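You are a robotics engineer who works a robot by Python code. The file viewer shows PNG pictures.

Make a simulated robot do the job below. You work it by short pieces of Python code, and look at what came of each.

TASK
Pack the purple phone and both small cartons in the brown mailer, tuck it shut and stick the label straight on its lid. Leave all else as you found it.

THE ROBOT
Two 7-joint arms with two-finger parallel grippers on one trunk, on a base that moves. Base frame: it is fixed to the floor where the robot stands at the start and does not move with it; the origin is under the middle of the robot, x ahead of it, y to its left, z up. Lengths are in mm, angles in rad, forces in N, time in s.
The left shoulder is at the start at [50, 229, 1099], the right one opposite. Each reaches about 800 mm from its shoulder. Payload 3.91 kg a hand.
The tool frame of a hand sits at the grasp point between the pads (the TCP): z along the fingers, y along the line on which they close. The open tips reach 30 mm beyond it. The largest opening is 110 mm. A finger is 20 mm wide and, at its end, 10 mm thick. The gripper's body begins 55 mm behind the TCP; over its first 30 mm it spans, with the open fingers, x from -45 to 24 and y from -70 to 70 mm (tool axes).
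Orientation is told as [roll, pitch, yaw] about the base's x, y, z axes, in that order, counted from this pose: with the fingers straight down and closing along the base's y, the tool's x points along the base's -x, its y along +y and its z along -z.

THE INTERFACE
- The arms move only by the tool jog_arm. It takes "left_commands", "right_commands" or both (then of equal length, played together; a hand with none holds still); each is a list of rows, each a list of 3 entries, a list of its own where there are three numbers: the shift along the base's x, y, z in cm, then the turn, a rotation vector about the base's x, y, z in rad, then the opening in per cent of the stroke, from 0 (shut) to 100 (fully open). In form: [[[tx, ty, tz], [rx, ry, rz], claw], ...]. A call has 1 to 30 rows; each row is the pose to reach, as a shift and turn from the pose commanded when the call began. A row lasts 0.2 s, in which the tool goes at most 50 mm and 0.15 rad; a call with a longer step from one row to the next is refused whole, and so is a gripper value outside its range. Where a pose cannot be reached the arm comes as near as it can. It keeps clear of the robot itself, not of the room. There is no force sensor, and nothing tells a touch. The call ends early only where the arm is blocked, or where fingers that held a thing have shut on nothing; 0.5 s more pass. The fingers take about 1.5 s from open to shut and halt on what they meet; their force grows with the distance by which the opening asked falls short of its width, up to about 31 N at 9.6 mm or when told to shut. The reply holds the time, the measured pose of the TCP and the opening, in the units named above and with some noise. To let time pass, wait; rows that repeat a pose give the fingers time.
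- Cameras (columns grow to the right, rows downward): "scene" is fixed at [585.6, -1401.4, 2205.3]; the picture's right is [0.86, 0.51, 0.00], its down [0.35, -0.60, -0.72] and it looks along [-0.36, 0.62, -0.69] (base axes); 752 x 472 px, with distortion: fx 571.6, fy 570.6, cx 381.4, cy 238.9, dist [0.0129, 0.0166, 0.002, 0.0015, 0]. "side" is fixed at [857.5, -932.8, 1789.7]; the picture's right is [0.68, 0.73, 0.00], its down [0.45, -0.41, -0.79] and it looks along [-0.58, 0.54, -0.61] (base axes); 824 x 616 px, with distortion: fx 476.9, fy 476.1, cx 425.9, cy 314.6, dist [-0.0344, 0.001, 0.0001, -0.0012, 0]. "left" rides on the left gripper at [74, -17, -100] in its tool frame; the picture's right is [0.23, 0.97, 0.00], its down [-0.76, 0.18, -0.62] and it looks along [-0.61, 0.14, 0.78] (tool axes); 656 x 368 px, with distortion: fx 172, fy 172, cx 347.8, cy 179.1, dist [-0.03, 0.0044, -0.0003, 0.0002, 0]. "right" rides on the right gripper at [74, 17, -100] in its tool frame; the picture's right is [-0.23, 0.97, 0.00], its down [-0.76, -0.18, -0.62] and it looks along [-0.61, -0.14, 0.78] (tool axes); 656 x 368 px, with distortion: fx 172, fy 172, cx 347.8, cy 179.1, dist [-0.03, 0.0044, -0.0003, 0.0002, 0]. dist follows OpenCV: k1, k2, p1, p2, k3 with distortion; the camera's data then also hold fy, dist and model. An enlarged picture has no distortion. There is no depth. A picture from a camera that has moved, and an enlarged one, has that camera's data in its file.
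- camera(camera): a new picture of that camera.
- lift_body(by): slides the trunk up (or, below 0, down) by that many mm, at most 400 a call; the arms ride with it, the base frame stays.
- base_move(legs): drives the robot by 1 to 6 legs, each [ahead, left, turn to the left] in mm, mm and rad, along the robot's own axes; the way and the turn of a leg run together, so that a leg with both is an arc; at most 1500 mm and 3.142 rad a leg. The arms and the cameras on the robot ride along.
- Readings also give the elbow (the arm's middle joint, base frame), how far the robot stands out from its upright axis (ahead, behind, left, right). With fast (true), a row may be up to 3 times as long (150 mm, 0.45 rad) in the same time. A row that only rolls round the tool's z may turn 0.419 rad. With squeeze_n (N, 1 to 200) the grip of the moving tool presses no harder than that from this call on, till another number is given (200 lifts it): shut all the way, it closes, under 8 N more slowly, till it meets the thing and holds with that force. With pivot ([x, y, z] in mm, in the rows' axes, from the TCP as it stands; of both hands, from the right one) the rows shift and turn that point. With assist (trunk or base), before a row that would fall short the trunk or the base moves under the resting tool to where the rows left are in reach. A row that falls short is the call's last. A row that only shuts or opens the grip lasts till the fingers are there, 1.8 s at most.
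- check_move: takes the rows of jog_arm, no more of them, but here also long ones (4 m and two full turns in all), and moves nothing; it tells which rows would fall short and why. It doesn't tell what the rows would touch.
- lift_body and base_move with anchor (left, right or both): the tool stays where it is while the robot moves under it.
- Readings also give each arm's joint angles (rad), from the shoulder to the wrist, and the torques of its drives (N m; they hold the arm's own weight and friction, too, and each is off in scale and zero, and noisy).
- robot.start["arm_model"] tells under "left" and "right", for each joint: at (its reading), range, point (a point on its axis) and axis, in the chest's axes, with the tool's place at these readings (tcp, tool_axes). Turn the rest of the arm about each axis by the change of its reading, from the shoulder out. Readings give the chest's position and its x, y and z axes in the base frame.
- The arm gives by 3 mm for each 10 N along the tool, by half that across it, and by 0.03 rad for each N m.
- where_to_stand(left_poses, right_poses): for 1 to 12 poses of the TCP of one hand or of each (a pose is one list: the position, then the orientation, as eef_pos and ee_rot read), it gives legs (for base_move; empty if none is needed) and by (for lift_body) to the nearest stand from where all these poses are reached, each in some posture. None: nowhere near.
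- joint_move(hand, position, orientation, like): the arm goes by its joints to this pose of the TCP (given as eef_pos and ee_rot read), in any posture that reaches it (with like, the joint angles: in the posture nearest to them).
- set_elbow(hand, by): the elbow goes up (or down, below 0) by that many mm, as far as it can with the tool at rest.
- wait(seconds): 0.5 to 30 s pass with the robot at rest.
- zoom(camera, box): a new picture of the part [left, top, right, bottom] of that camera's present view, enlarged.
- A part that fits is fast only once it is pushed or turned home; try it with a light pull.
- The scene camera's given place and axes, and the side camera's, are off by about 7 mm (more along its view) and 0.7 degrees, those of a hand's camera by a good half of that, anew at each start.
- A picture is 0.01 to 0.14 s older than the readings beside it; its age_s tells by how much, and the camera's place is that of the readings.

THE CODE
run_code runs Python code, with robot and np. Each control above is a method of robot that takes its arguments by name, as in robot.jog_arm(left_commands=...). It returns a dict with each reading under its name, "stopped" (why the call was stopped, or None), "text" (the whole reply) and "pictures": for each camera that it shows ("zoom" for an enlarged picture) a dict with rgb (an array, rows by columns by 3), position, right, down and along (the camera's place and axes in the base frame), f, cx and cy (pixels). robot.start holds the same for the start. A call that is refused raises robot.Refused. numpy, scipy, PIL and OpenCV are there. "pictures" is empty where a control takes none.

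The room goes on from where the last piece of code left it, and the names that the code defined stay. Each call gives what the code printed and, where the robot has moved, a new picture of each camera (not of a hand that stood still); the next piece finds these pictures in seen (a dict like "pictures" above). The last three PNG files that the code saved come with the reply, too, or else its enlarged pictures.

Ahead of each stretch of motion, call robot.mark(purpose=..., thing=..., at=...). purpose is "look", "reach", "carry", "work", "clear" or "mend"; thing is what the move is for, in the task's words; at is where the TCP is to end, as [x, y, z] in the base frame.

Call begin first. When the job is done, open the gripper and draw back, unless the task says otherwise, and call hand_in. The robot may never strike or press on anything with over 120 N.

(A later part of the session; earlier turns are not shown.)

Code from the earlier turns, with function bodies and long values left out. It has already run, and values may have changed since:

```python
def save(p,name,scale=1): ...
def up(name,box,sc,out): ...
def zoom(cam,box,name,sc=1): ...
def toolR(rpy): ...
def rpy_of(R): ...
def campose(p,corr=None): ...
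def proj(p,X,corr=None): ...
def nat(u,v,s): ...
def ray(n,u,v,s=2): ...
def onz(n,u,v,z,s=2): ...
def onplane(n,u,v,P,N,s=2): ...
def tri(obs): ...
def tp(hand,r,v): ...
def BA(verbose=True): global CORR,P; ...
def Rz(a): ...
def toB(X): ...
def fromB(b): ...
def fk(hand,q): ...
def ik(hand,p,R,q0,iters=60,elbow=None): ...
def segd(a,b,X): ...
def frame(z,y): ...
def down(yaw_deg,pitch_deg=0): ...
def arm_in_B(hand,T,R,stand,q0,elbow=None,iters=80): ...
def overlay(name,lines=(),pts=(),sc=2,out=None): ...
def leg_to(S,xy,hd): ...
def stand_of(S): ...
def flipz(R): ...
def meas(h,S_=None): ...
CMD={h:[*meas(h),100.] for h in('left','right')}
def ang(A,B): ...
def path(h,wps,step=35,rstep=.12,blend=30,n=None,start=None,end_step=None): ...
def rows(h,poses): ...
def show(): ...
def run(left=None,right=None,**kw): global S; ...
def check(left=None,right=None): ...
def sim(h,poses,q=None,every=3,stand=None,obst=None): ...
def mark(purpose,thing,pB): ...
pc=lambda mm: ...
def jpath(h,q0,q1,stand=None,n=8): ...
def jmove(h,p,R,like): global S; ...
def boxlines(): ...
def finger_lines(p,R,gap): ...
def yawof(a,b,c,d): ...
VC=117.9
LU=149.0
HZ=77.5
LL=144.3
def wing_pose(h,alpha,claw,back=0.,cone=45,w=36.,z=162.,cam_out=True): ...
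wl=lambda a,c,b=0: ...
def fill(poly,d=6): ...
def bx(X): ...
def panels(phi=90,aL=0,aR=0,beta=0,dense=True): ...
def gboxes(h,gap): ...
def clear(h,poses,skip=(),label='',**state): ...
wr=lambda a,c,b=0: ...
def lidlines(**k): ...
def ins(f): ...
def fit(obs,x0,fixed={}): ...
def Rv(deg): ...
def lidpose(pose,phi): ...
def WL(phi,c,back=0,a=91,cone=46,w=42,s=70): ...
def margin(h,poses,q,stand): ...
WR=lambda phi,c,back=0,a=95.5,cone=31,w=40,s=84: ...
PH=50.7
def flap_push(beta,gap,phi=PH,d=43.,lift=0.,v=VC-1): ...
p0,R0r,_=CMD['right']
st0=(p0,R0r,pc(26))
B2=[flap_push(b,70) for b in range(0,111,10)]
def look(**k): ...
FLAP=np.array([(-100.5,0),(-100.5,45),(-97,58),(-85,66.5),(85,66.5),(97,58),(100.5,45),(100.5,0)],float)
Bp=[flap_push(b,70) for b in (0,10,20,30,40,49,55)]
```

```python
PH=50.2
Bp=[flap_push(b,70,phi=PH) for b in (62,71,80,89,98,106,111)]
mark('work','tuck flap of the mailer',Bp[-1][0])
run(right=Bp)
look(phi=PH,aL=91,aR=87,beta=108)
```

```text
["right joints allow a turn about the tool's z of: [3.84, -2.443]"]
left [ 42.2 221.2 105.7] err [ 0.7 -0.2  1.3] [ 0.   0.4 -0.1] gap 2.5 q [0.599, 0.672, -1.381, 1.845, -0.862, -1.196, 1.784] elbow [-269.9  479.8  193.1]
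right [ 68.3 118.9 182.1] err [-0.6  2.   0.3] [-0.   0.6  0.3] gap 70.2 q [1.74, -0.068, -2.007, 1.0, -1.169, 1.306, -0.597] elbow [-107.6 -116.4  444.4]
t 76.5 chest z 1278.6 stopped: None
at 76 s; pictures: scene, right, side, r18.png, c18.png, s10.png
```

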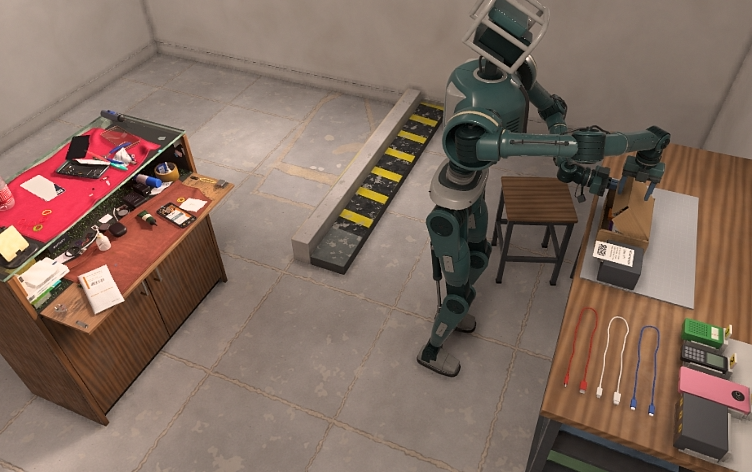

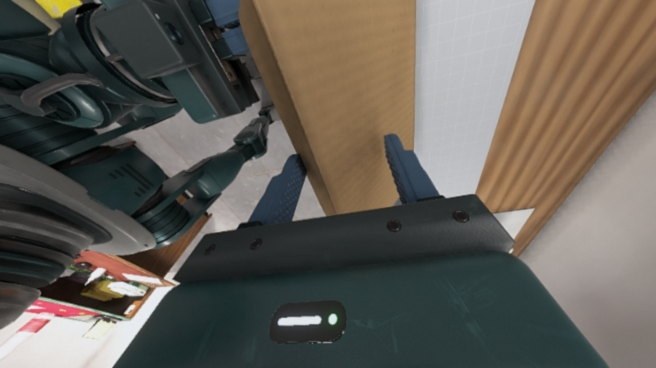

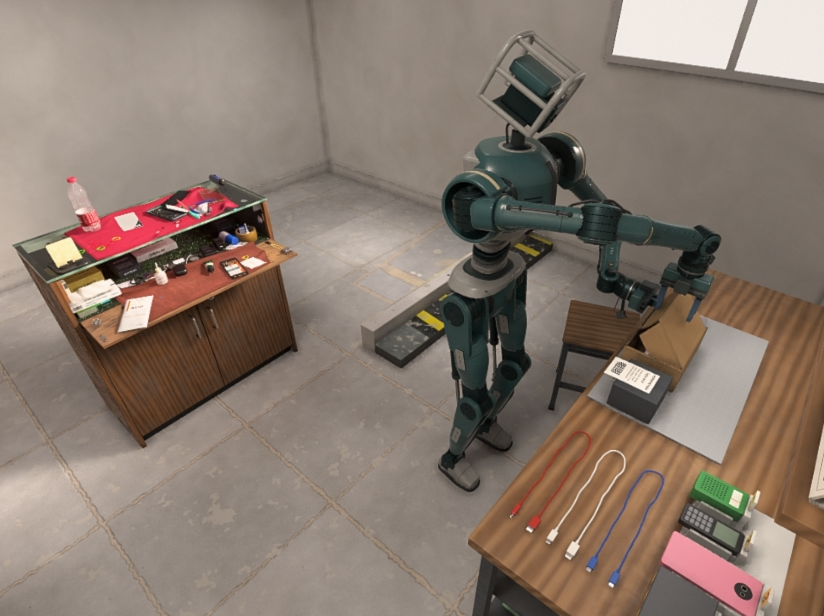

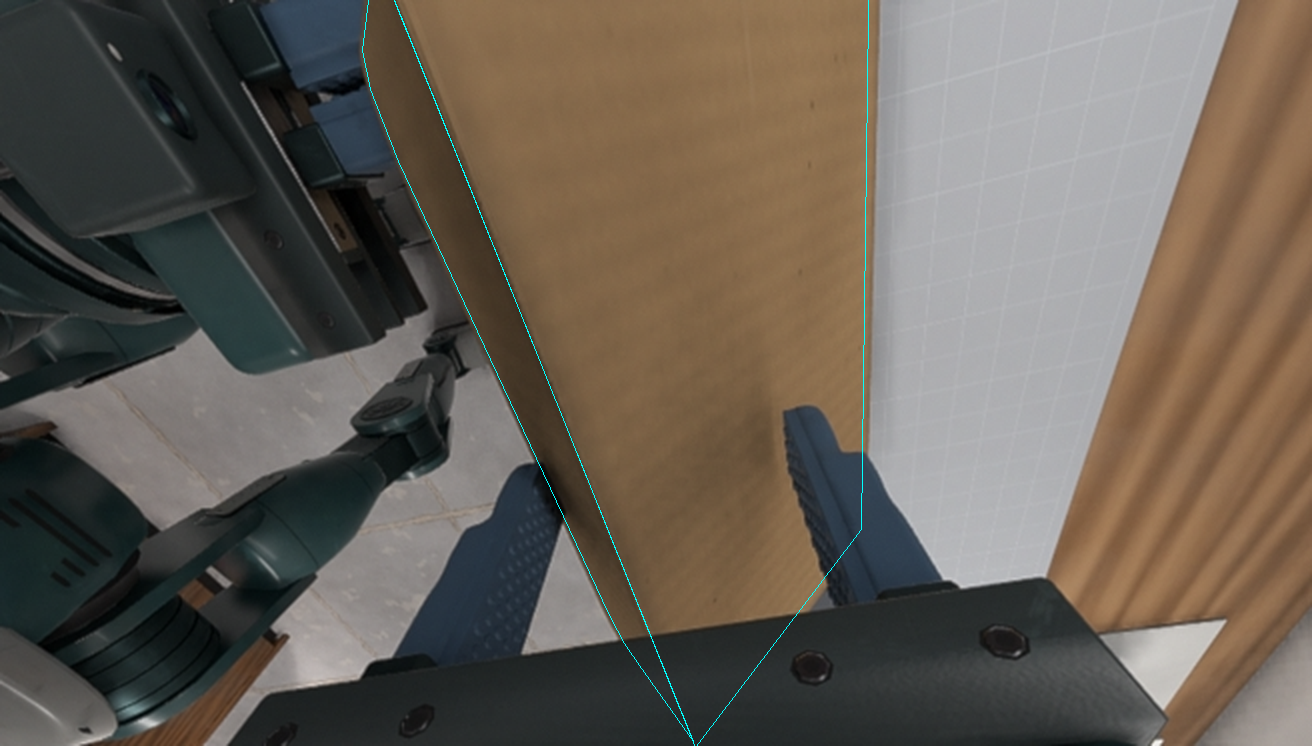

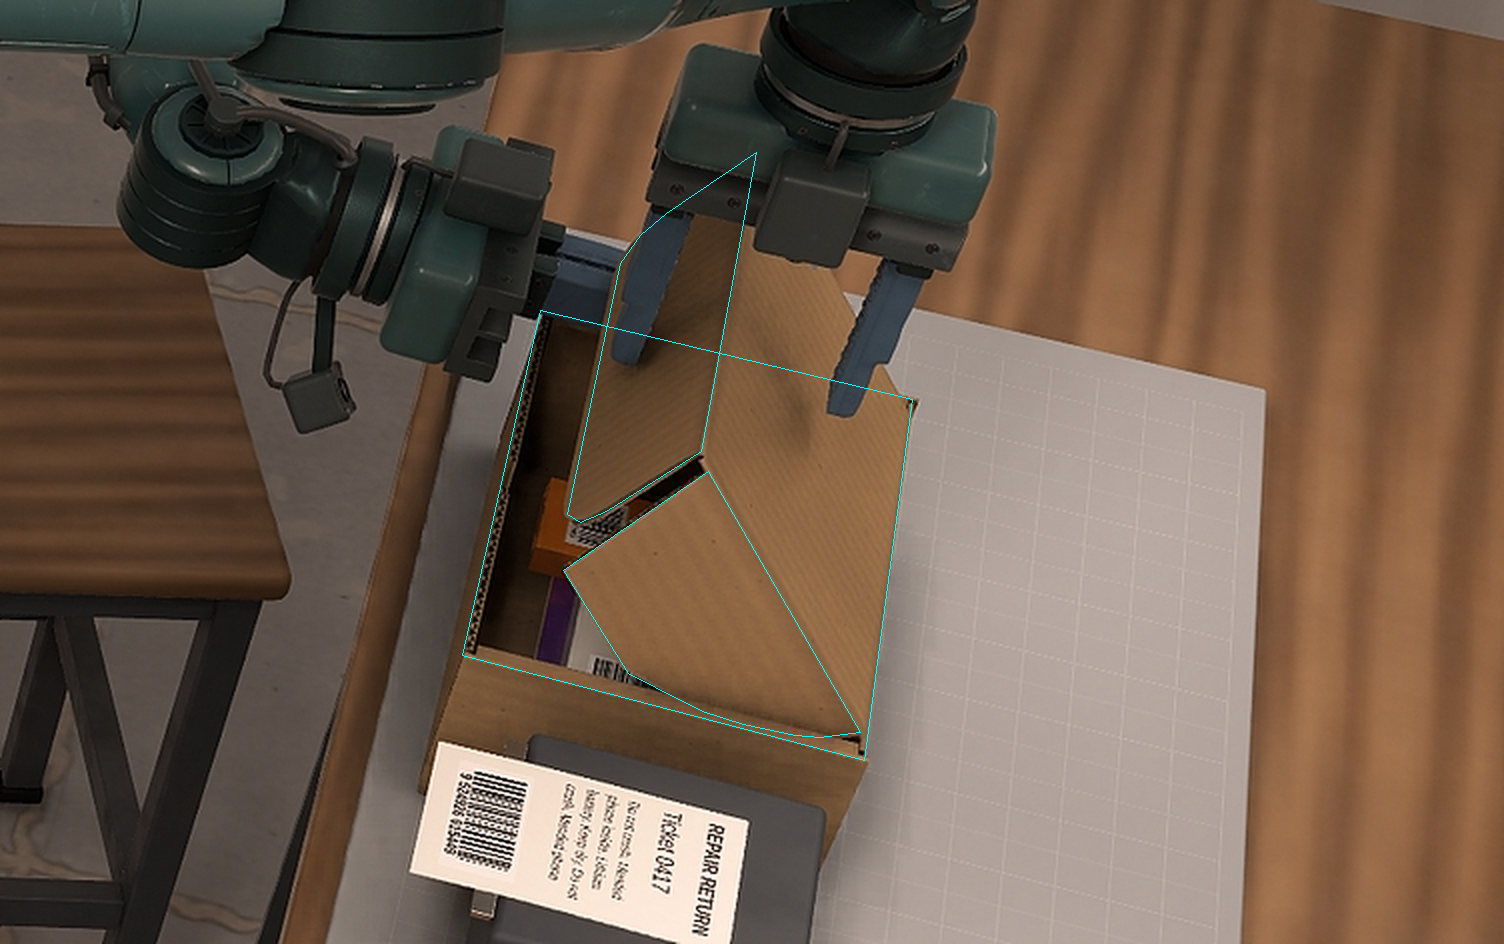

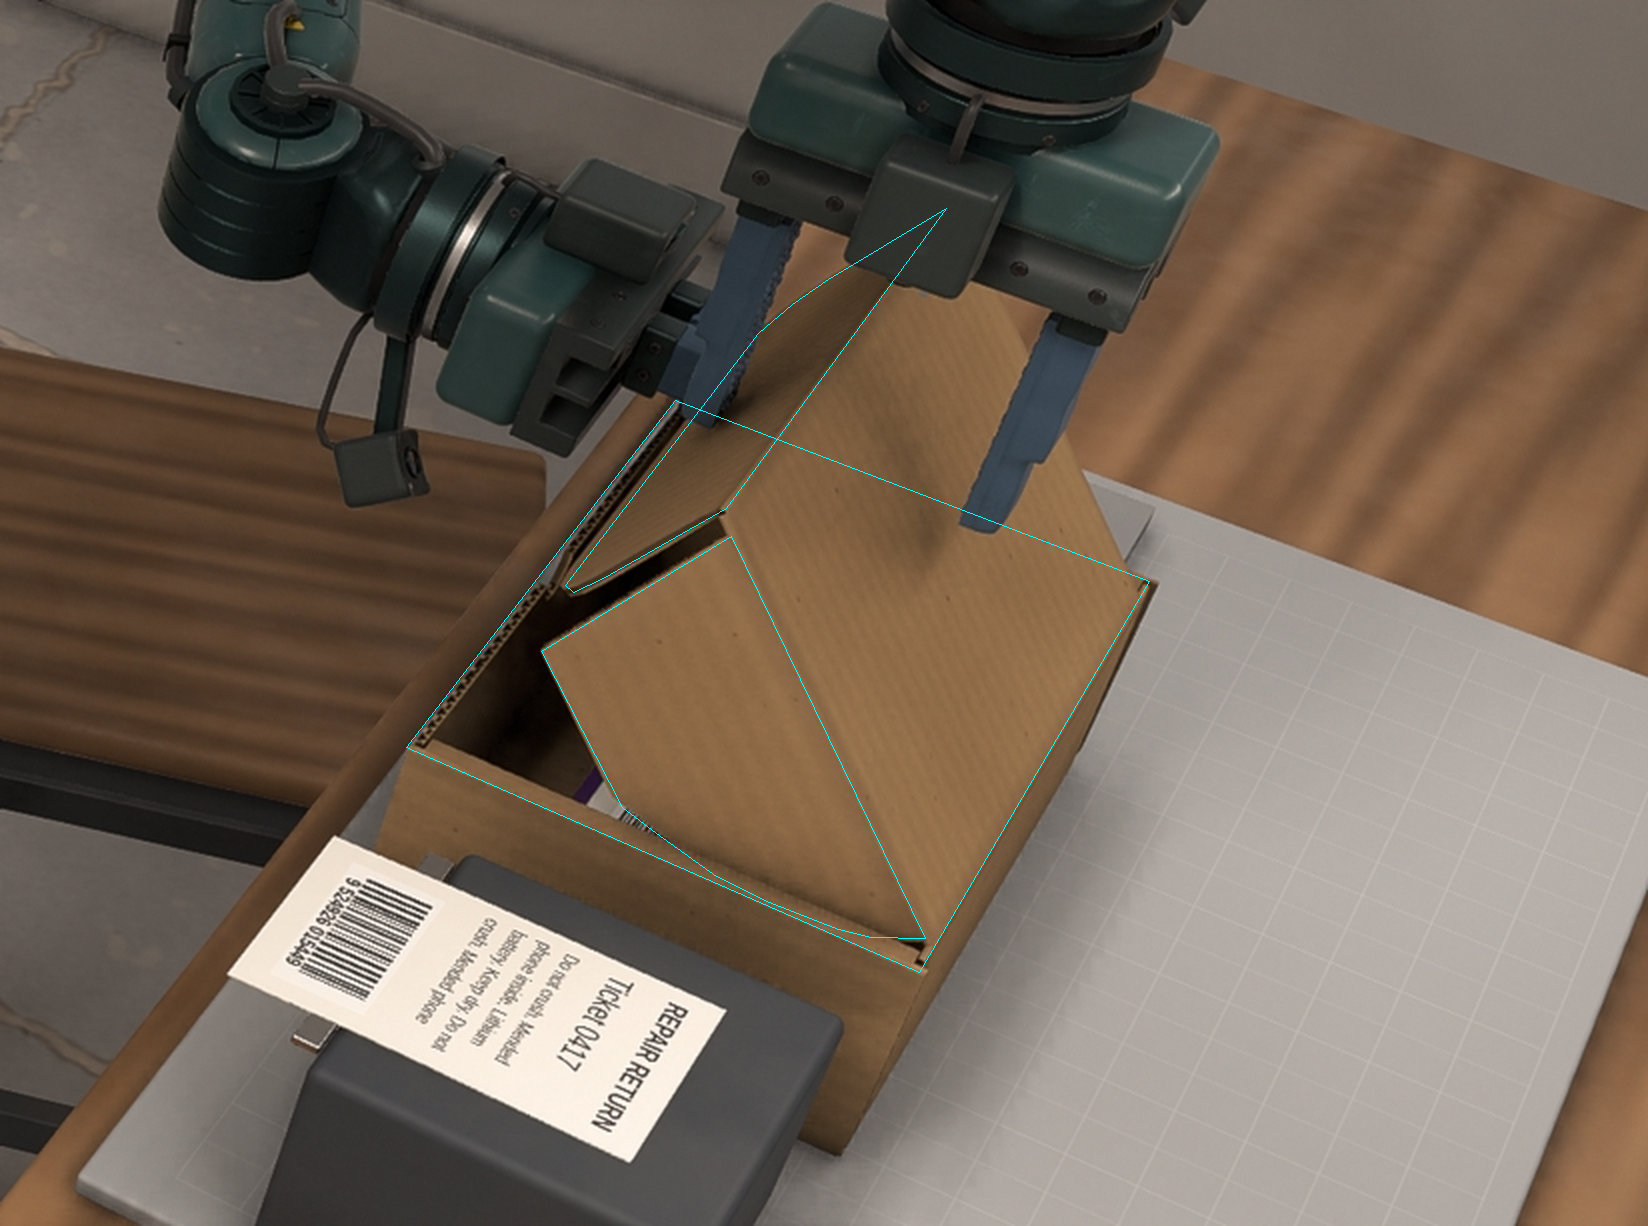

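```python
Bp=[flap_push(111,g_,phi=PH) for g_ in (66.5,63,59.5,56)]
mark('work','tuck flap of the mailer',Bp[-1][0])
run(right=Bp)
pl,Rl_,_=CMD['left']
mark('clear','left wing of the mailer lid',pl+[-95,0,0])
run(left=[(pl,Rl_,pc(14))])
look(phi=PH,aL=88,aR=87,beta=109)
```

```text
["right joints allow a turn about the tool's z of: [3.665, -2.443]"]
left [ 42.3 221.4 105.4] err [0.9 0.  1. ] [0.2 0.2 0.2] gap 2.5 q [0.599, 0.67, -1.382, 1.843, -0.867, -1.196, 1.785] elbow [-270.6  484.4  193.2]
right [ 62.4 117.9 181.5] err [ 0.5  1.  -0.3] [0.2 0.2 0.1] gap 56.4 q [1.751, -0.049, -2.007, 1.052, -1.175, 1.288, -0.564] elbow [-107.2 -115.3  448.1]
t 77.6 chest z 1278.6 stopped: None
["left joints allow a turn about the tool's z of: [5.411, -1.92]"]
left [ 41.8 221.2 105.6] err [ 0.4 -0.2  1.2] [ 0.1  0.1 -0. ] gap 14.4 q [0.597, 0.67, -1.382, 1.843, -0.869, -1.197, 1.785] elbow [-270.6  484.4  193.2]
right [ 62.2 117.9 181.7] err [ 0.3  1.  -0.1] [0.2 0.2 0.1] gap 56.4 q [1.751, -0.049, -2.007, 1.052, -1.175, 1.288, -0.564] elbow [-107.2 -115.3  448.1]
t 78.6 chest z 1278.6 stopped: None
at 79 s; pictures: scene, right, left, side, r18.png, c18.png, s10.png
```

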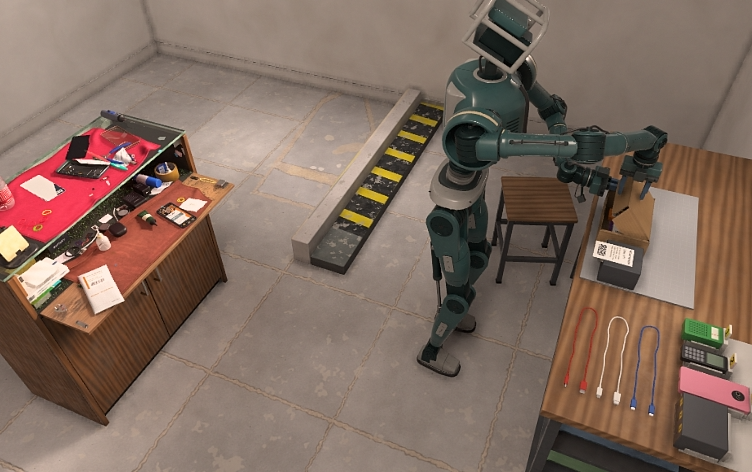

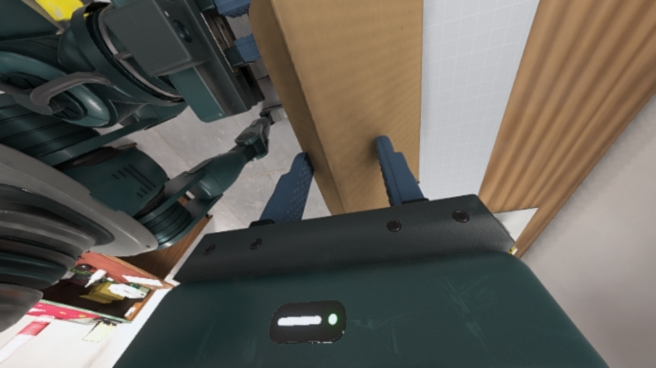

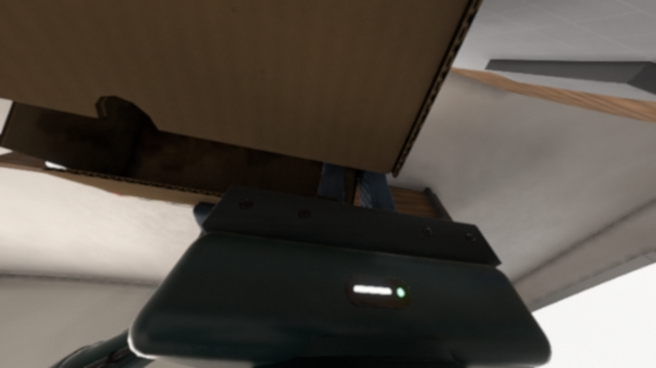

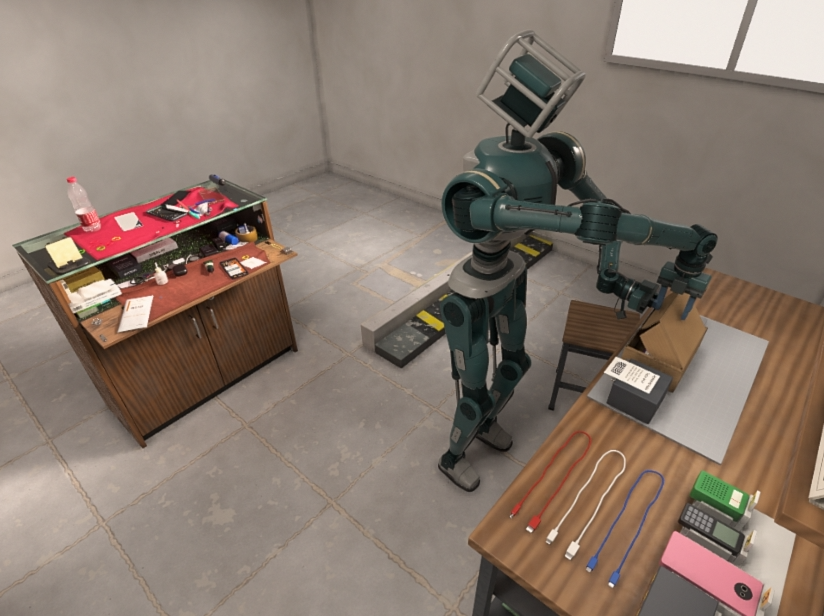

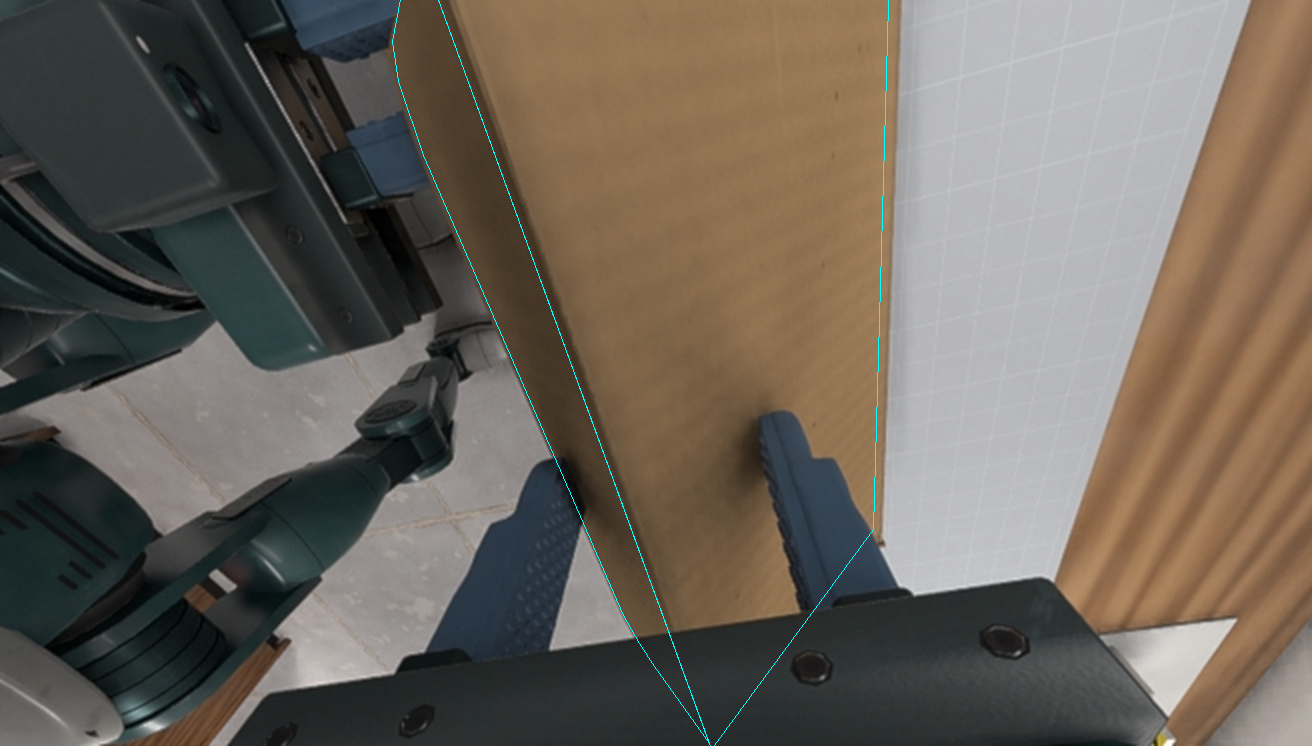

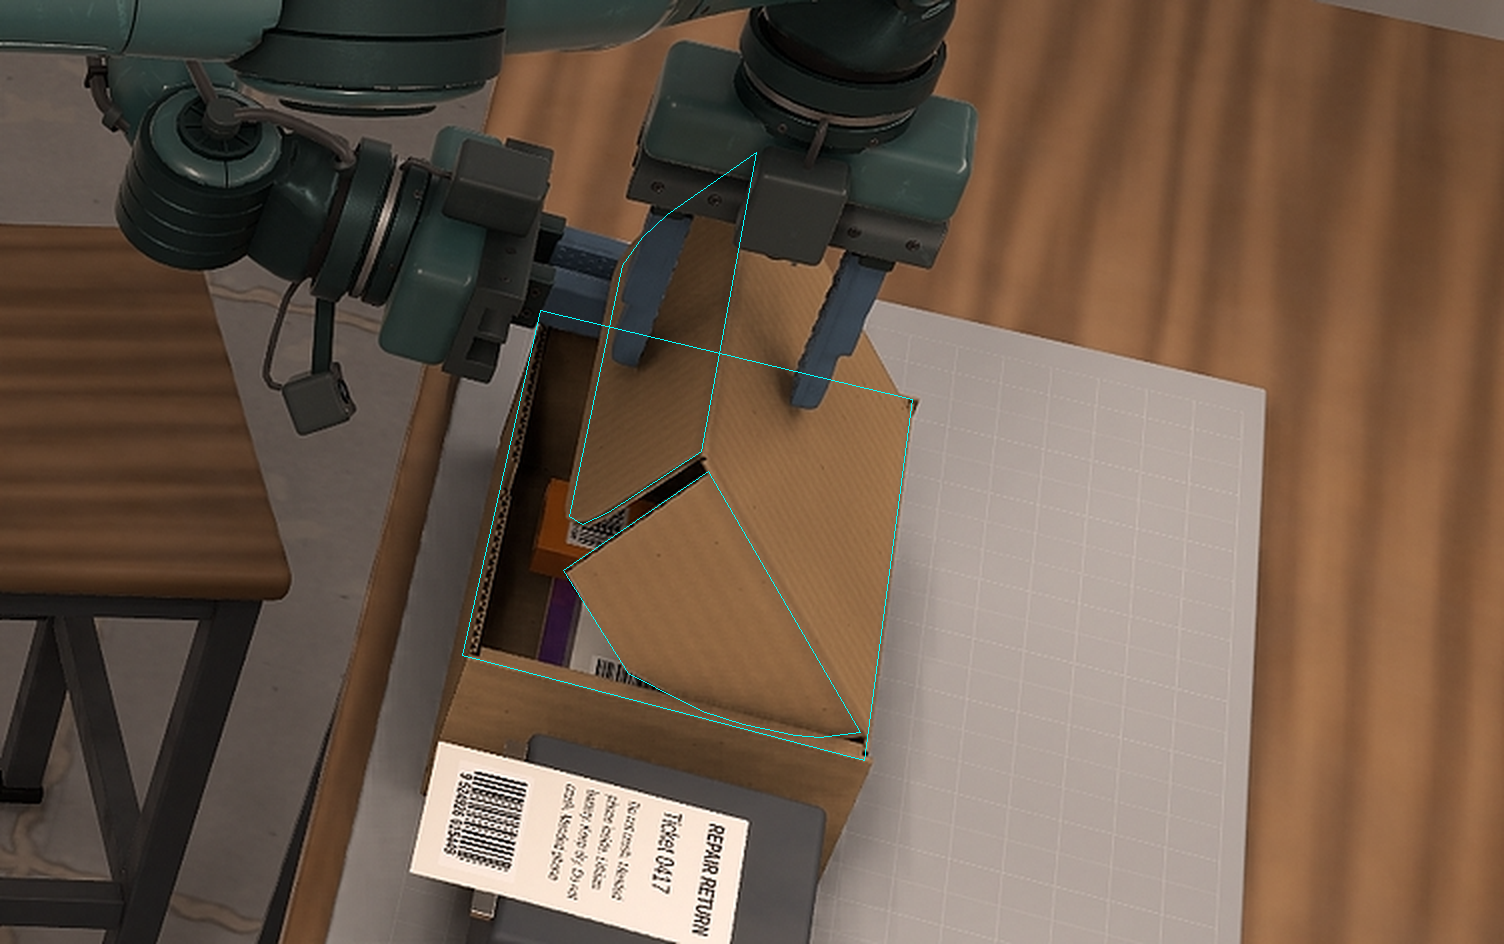

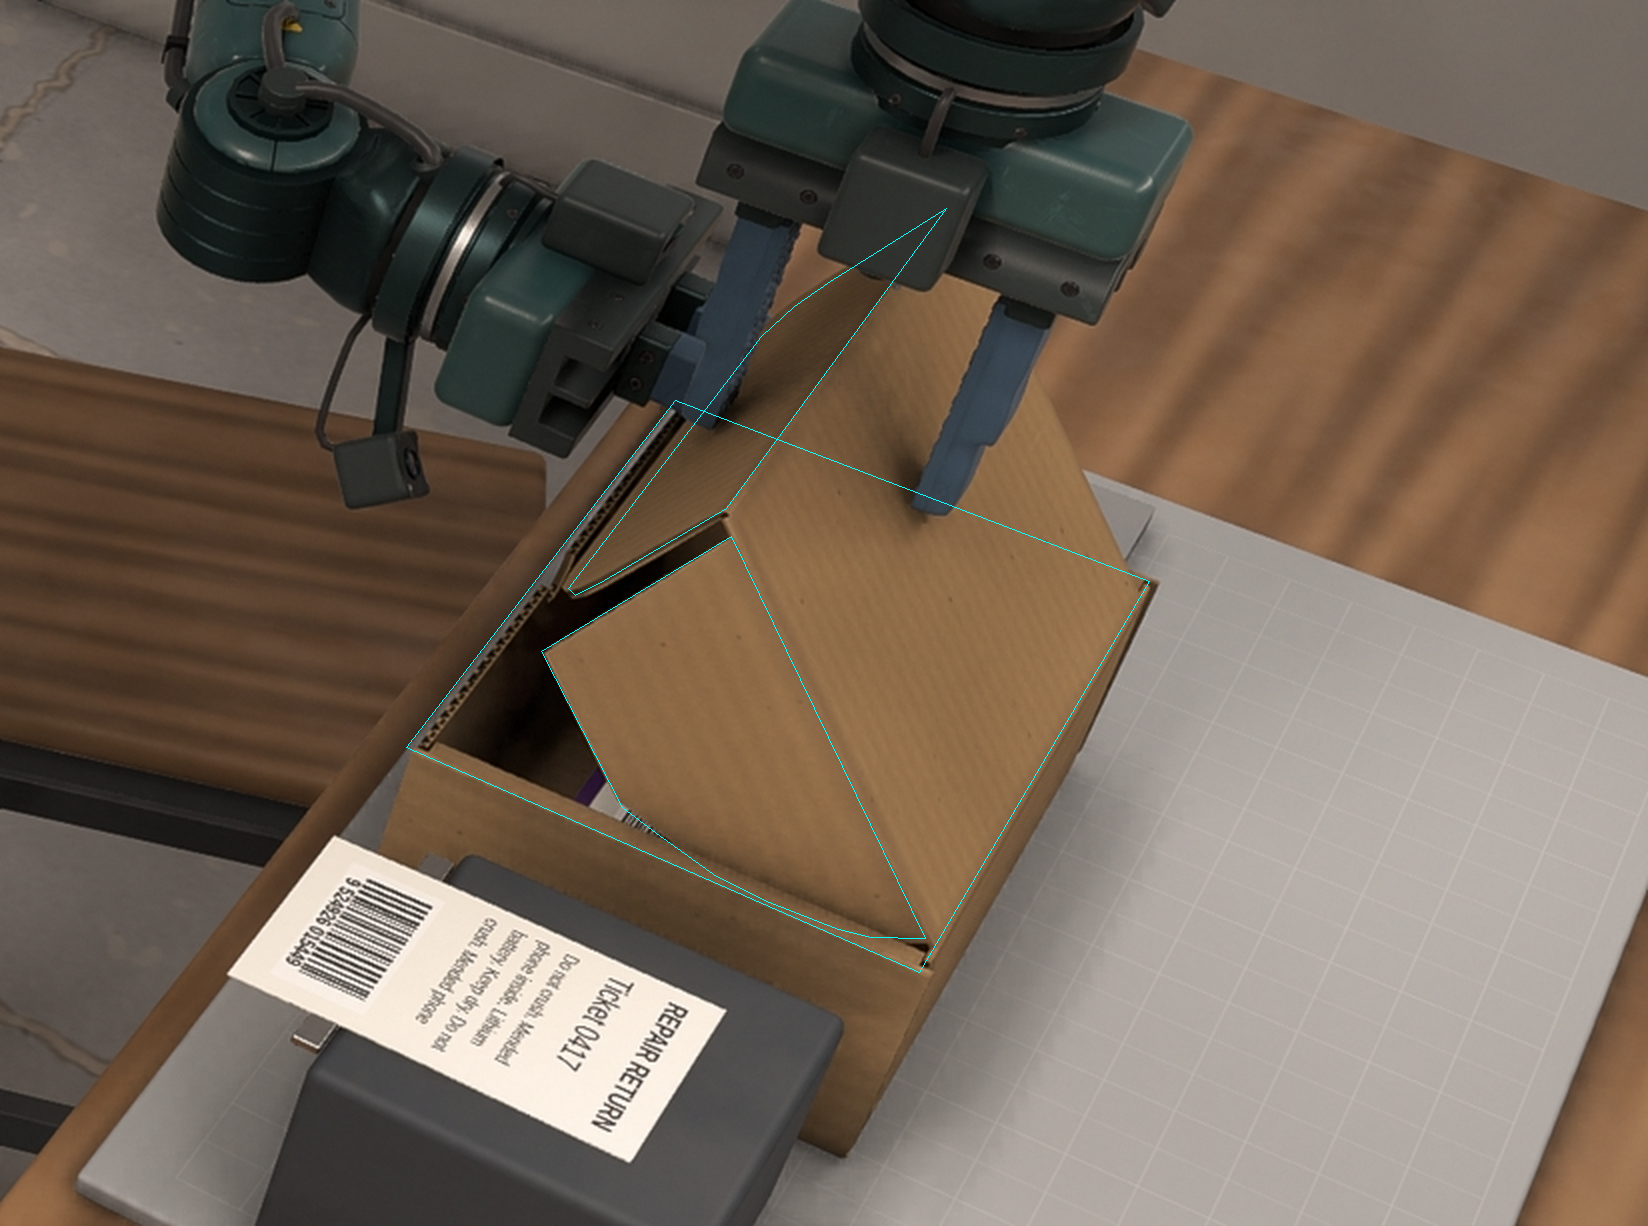

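```python
LU=150.3
def swing(pose,dphi):
    H=np.array([LU,VC,HZ]);Q=Rv(-dphi);p,R,c=pose;return (H+Q@(p-H),Q@R,c)
A=path('left',[(pl+[-100,0,4],Rl_,pc(14))],step=30)
check(left=A)
run(left=A)
hold=tuple(CMD['right'])
Bp=[swing(hold,d) for d in (1.5,4.5,8,11.5,15,18,19.5)]
check(right=Bp+[swing(hold,d) for d in(25,30)])
mark('work','lid of the mailer',Bp[-1][0])
run(right=Bp)
look(phi=PH-19.5,aL=88,aR=87,beta=109)
```

```text
every row is in reach
["left joints allow a turn about the tool's z of: [5.411, -1.396]"]
left [-57.9 221.7 108.6] err [0.7 0.3 0.2] [0.2 0.1 0. ] gap 14.4 q [0.438, 0.761, -1.463, 2.094, -1.026, -1.386, 1.744] elbow [-313.9  502.2  189.3]
right [ 62.4 117.8 181.8] err [ 0.5  0.9 -0. ] [0.2 0.2 0.1] gap 56.5 q [1.751, -0.049, -2.007, 1.051, -1.175, 1.288, -0.564] elbow [-107.2 -115.3  448.1]
t 80.0 chest z 1278.9 stopped: None
every row is in reach
["right joints allow a turn about the tool's z of: [2.967, -2.967]"]
left [-57.4 221.7 108.5] err [1.2 0.3 0.1] [0.1 0.2 0.2] gap 14.4 q [0.438, 0.759, -1.463, 2.093, -1.026, -1.386, 1.745] elbow [-313.9  502.2  189.3]
right [ 33.  116.5 145.8] err [ 0.8 -0.4 -0.5] [0.3 0.  0.1] gap 57.1 q [1.881, -0.037, -2.211, 1.499, -1.553, 0.929, -0.023] elbow [-114.6 -122.2  483.5]
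t 81.8 chest z 1279.3 stopped: None
at 82 s; pictures: scene, right, left, side, r18.png, c18.png, s10.png
```

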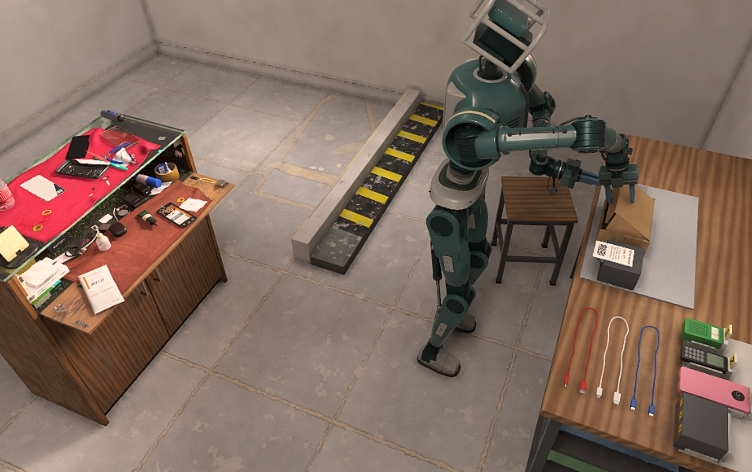

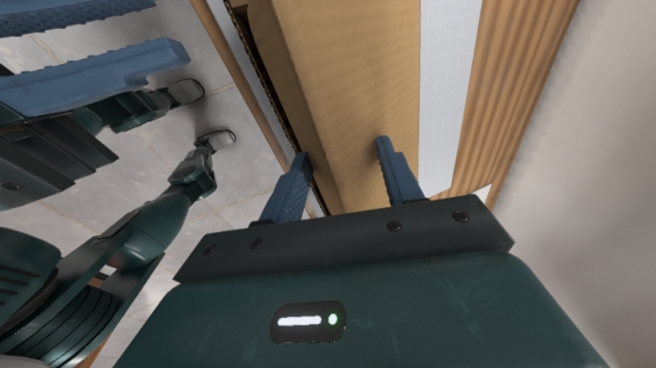

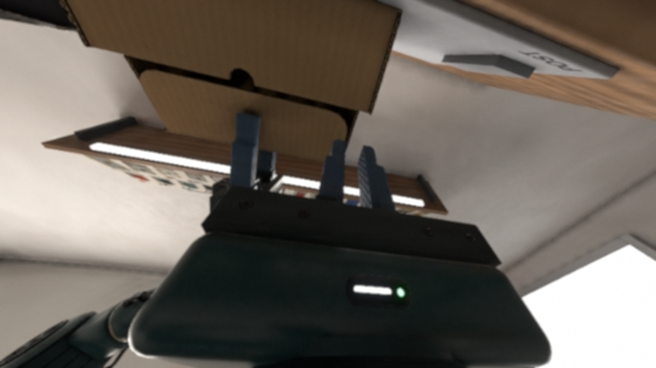

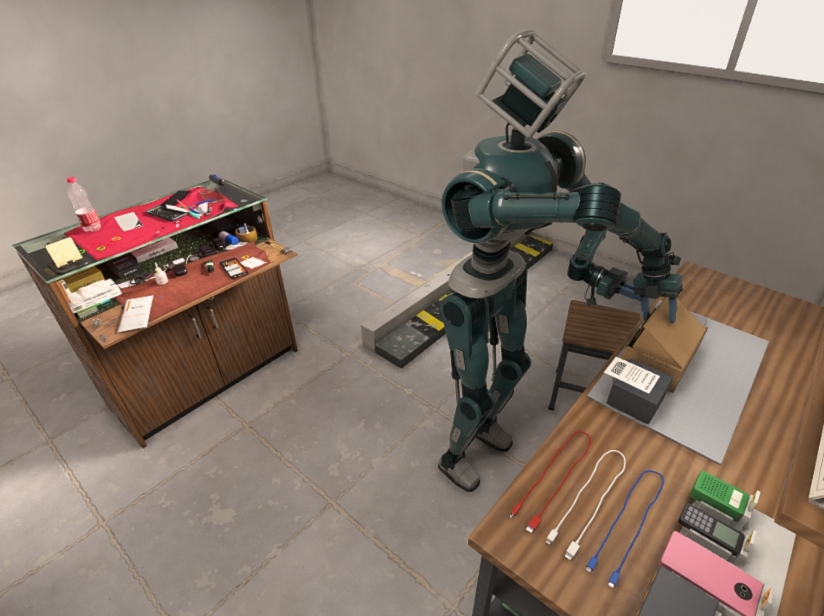

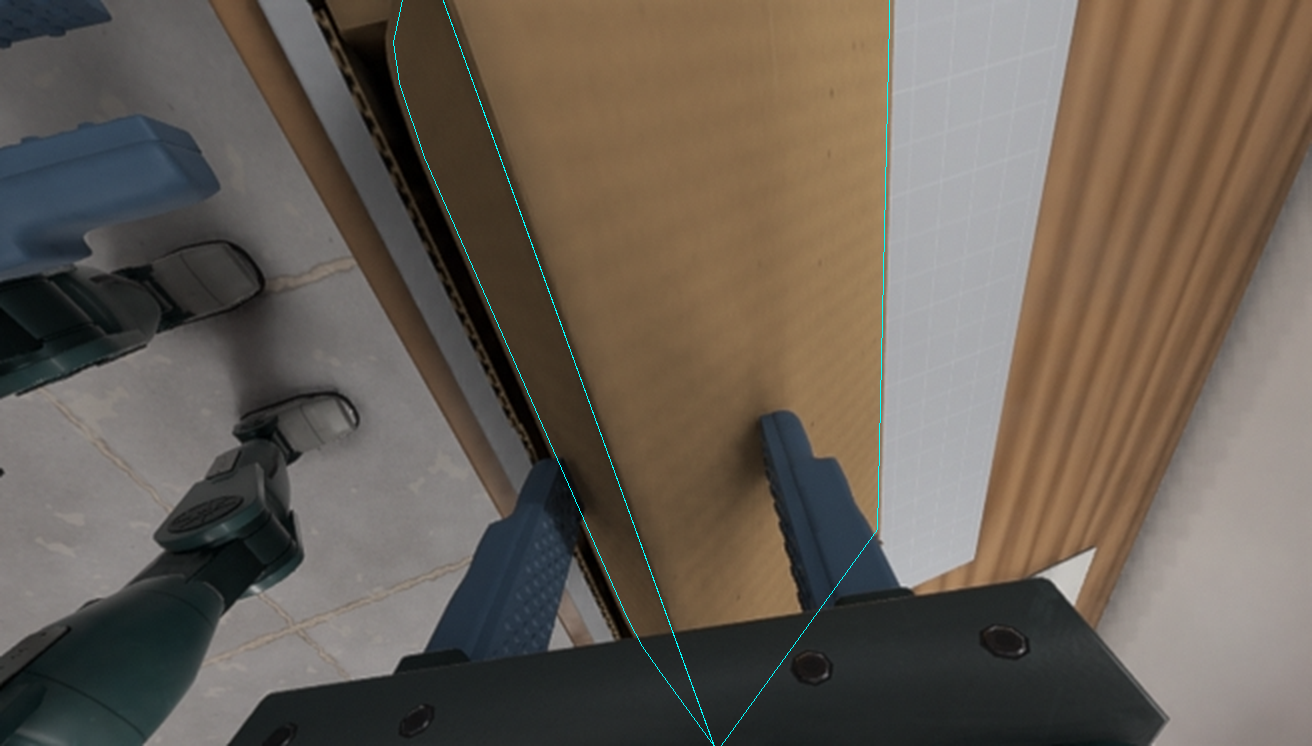

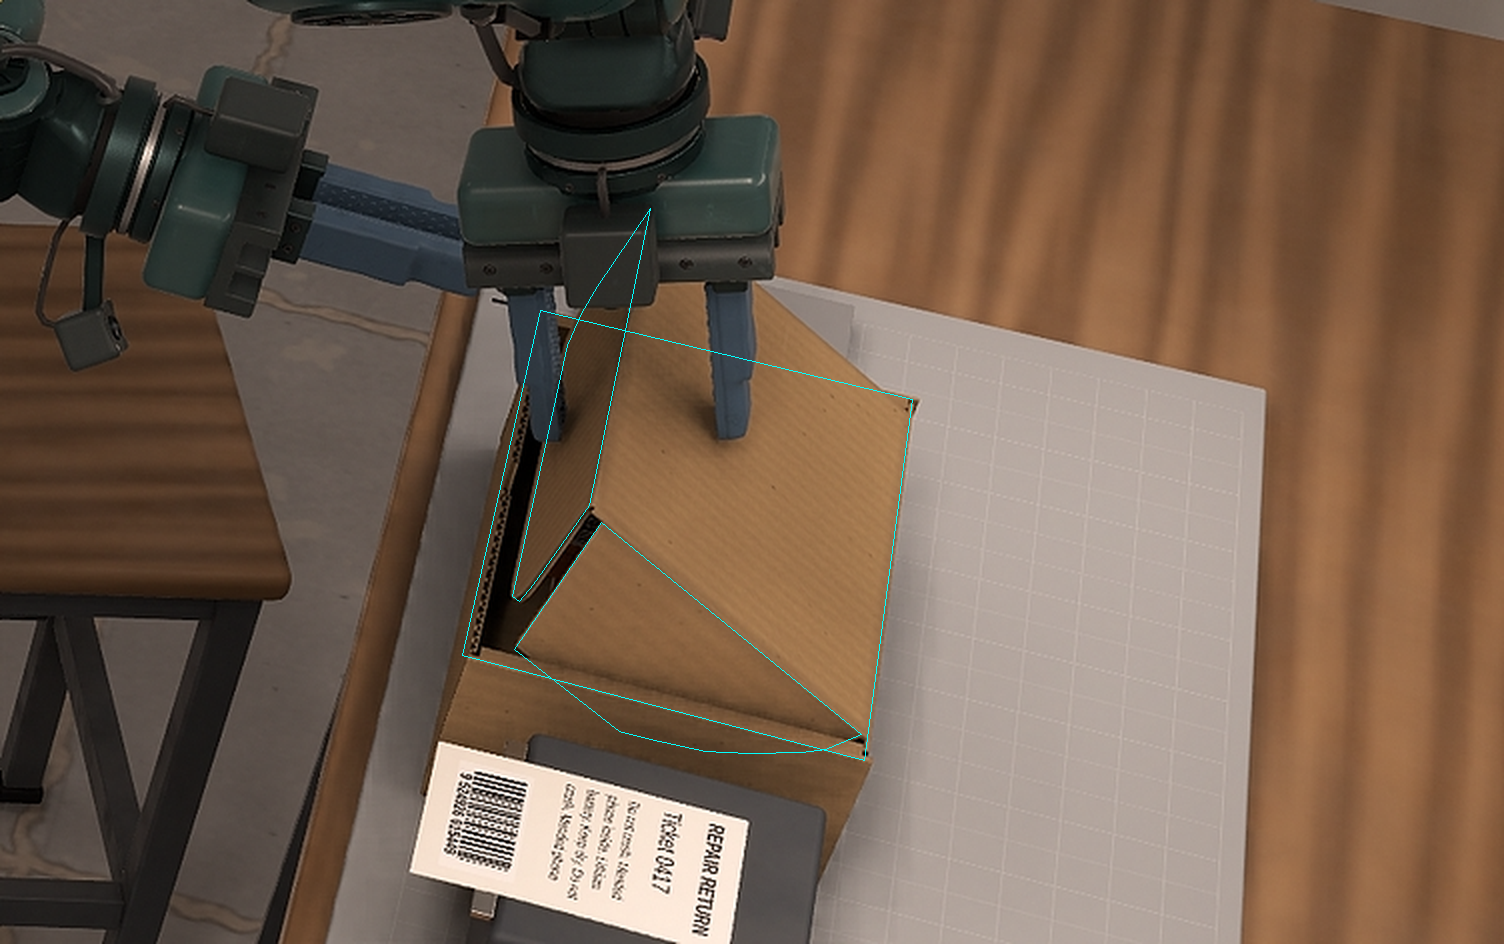

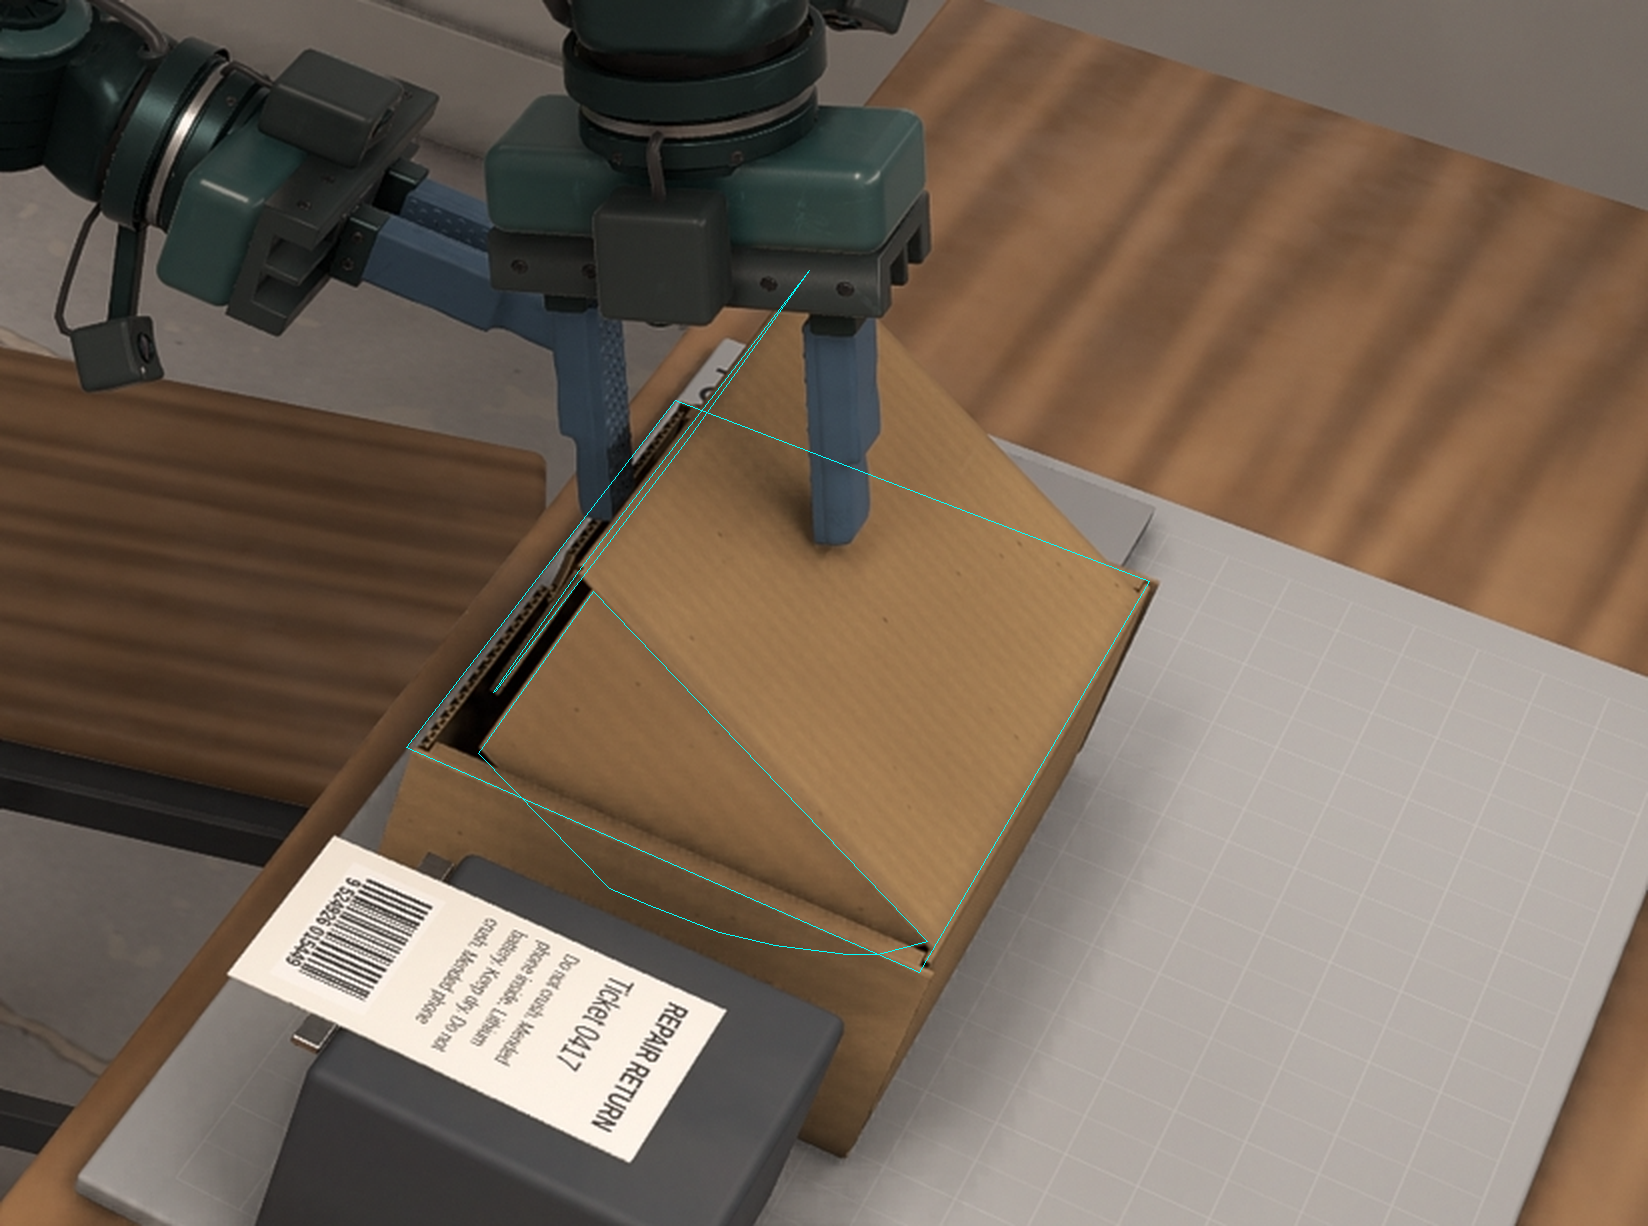

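```python
hp,hR,_=hold;rt=hp+hR@np.array([0,28,30]);print(rt,hR[:,1])
def press(dphi,tilt,gap):
    q=swing((rt,hR,0),dphi)[0];R=Rv(-tilt)@hR;return (q-R@np.array([0,gap/2,30]),R,pc(gap))
Bp=[swing(hold,d) for d in(21,23.5,26,28)]+[press(*a) for a in[(29.5,23,56),(31.5,17,59.5),(34.5,11,63),(38,6,66.5),(42,2,70),(45.5,0,70),(48.5,0,70),(50.2,0,70)]]
for (p,R,c) in Bp: print((p+R@np.array([0,-c*.55,30]))[[0,2]],(p+R@np.array([0,-c*.55-10,30]))[[0,2]],(p+R@np.array([0,c*.55,30]))[[0,2]])
check(right=Bp)
mark('work','lid of the mailer',Bp[-1][0])
run(right=Bp)
zoom('left',[40,0,440,200],'l18',2)
zoom('right',[120,0,560,250],'r18',2);zoom('side',[600,280,740,410],'s10',2)
```

```text
[ 89.9 116.9 151.8] [1. 0. 0.]
[ 15.  105.2] [  5.7 101.6] [ 67.3 125.2]
[13.9 99.2] [ 4.8 95.2] [ 65.3 121.6]
[13.1 93.3] [ 4.1 88.9] [ 63.4 117.8]
[12.6 88.5] [ 3.8 83.8] [ 62.1 114.8]
[ 9.6 90.6] [ 0.4 86.6] [ 61.1 112.4]
[ 3.1 91.9] [-6.5 89. ] [ 60.  109.3]
[-3.4 92.5] [-13.2  90.6] [ 58.4 104.5]
[-9.2 91.9] [-19.1  90.9] [57.  98.9]
[-14.3  89.9] [-24.2  89.5] [55.7 92.3]
[-15.   86.5] [-25.   86.5] [55.  86.5]
[-15.4  81.5] [-25.4  81.5] [54.6 81.5]
[-15.4  78.7] [-25.4  78.7] [54.6 78.7]
every row is in reach
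["right joints allow a turn about the tool's z of: [3.665, -2.618]"]
left [-56.7 221.5 108.3] err [ 1.9  0.1 -0.1] [ 0.1  0.3 -0. ] gap 14.4 q [0.438, 0.759, -1.463, 2.091, -1.026, -1.384, 1.745] elbow [-313.9  502.2  189.3]
right [ 21.6 117.3 110. ] err [2.  0.4 1.3] [-0.2 -0.4 -0. ] gap 70.0 q [1.665, -0.023, -2.072, 1.234, -1.304, 1.134, -0.387] elbow [-101.3 -128.9  422.3]
t 84.4 chest z 1280.6 stopped: None
at 84 s; pictures: scene, right, side, l18.png, r18.png, s10.png
```

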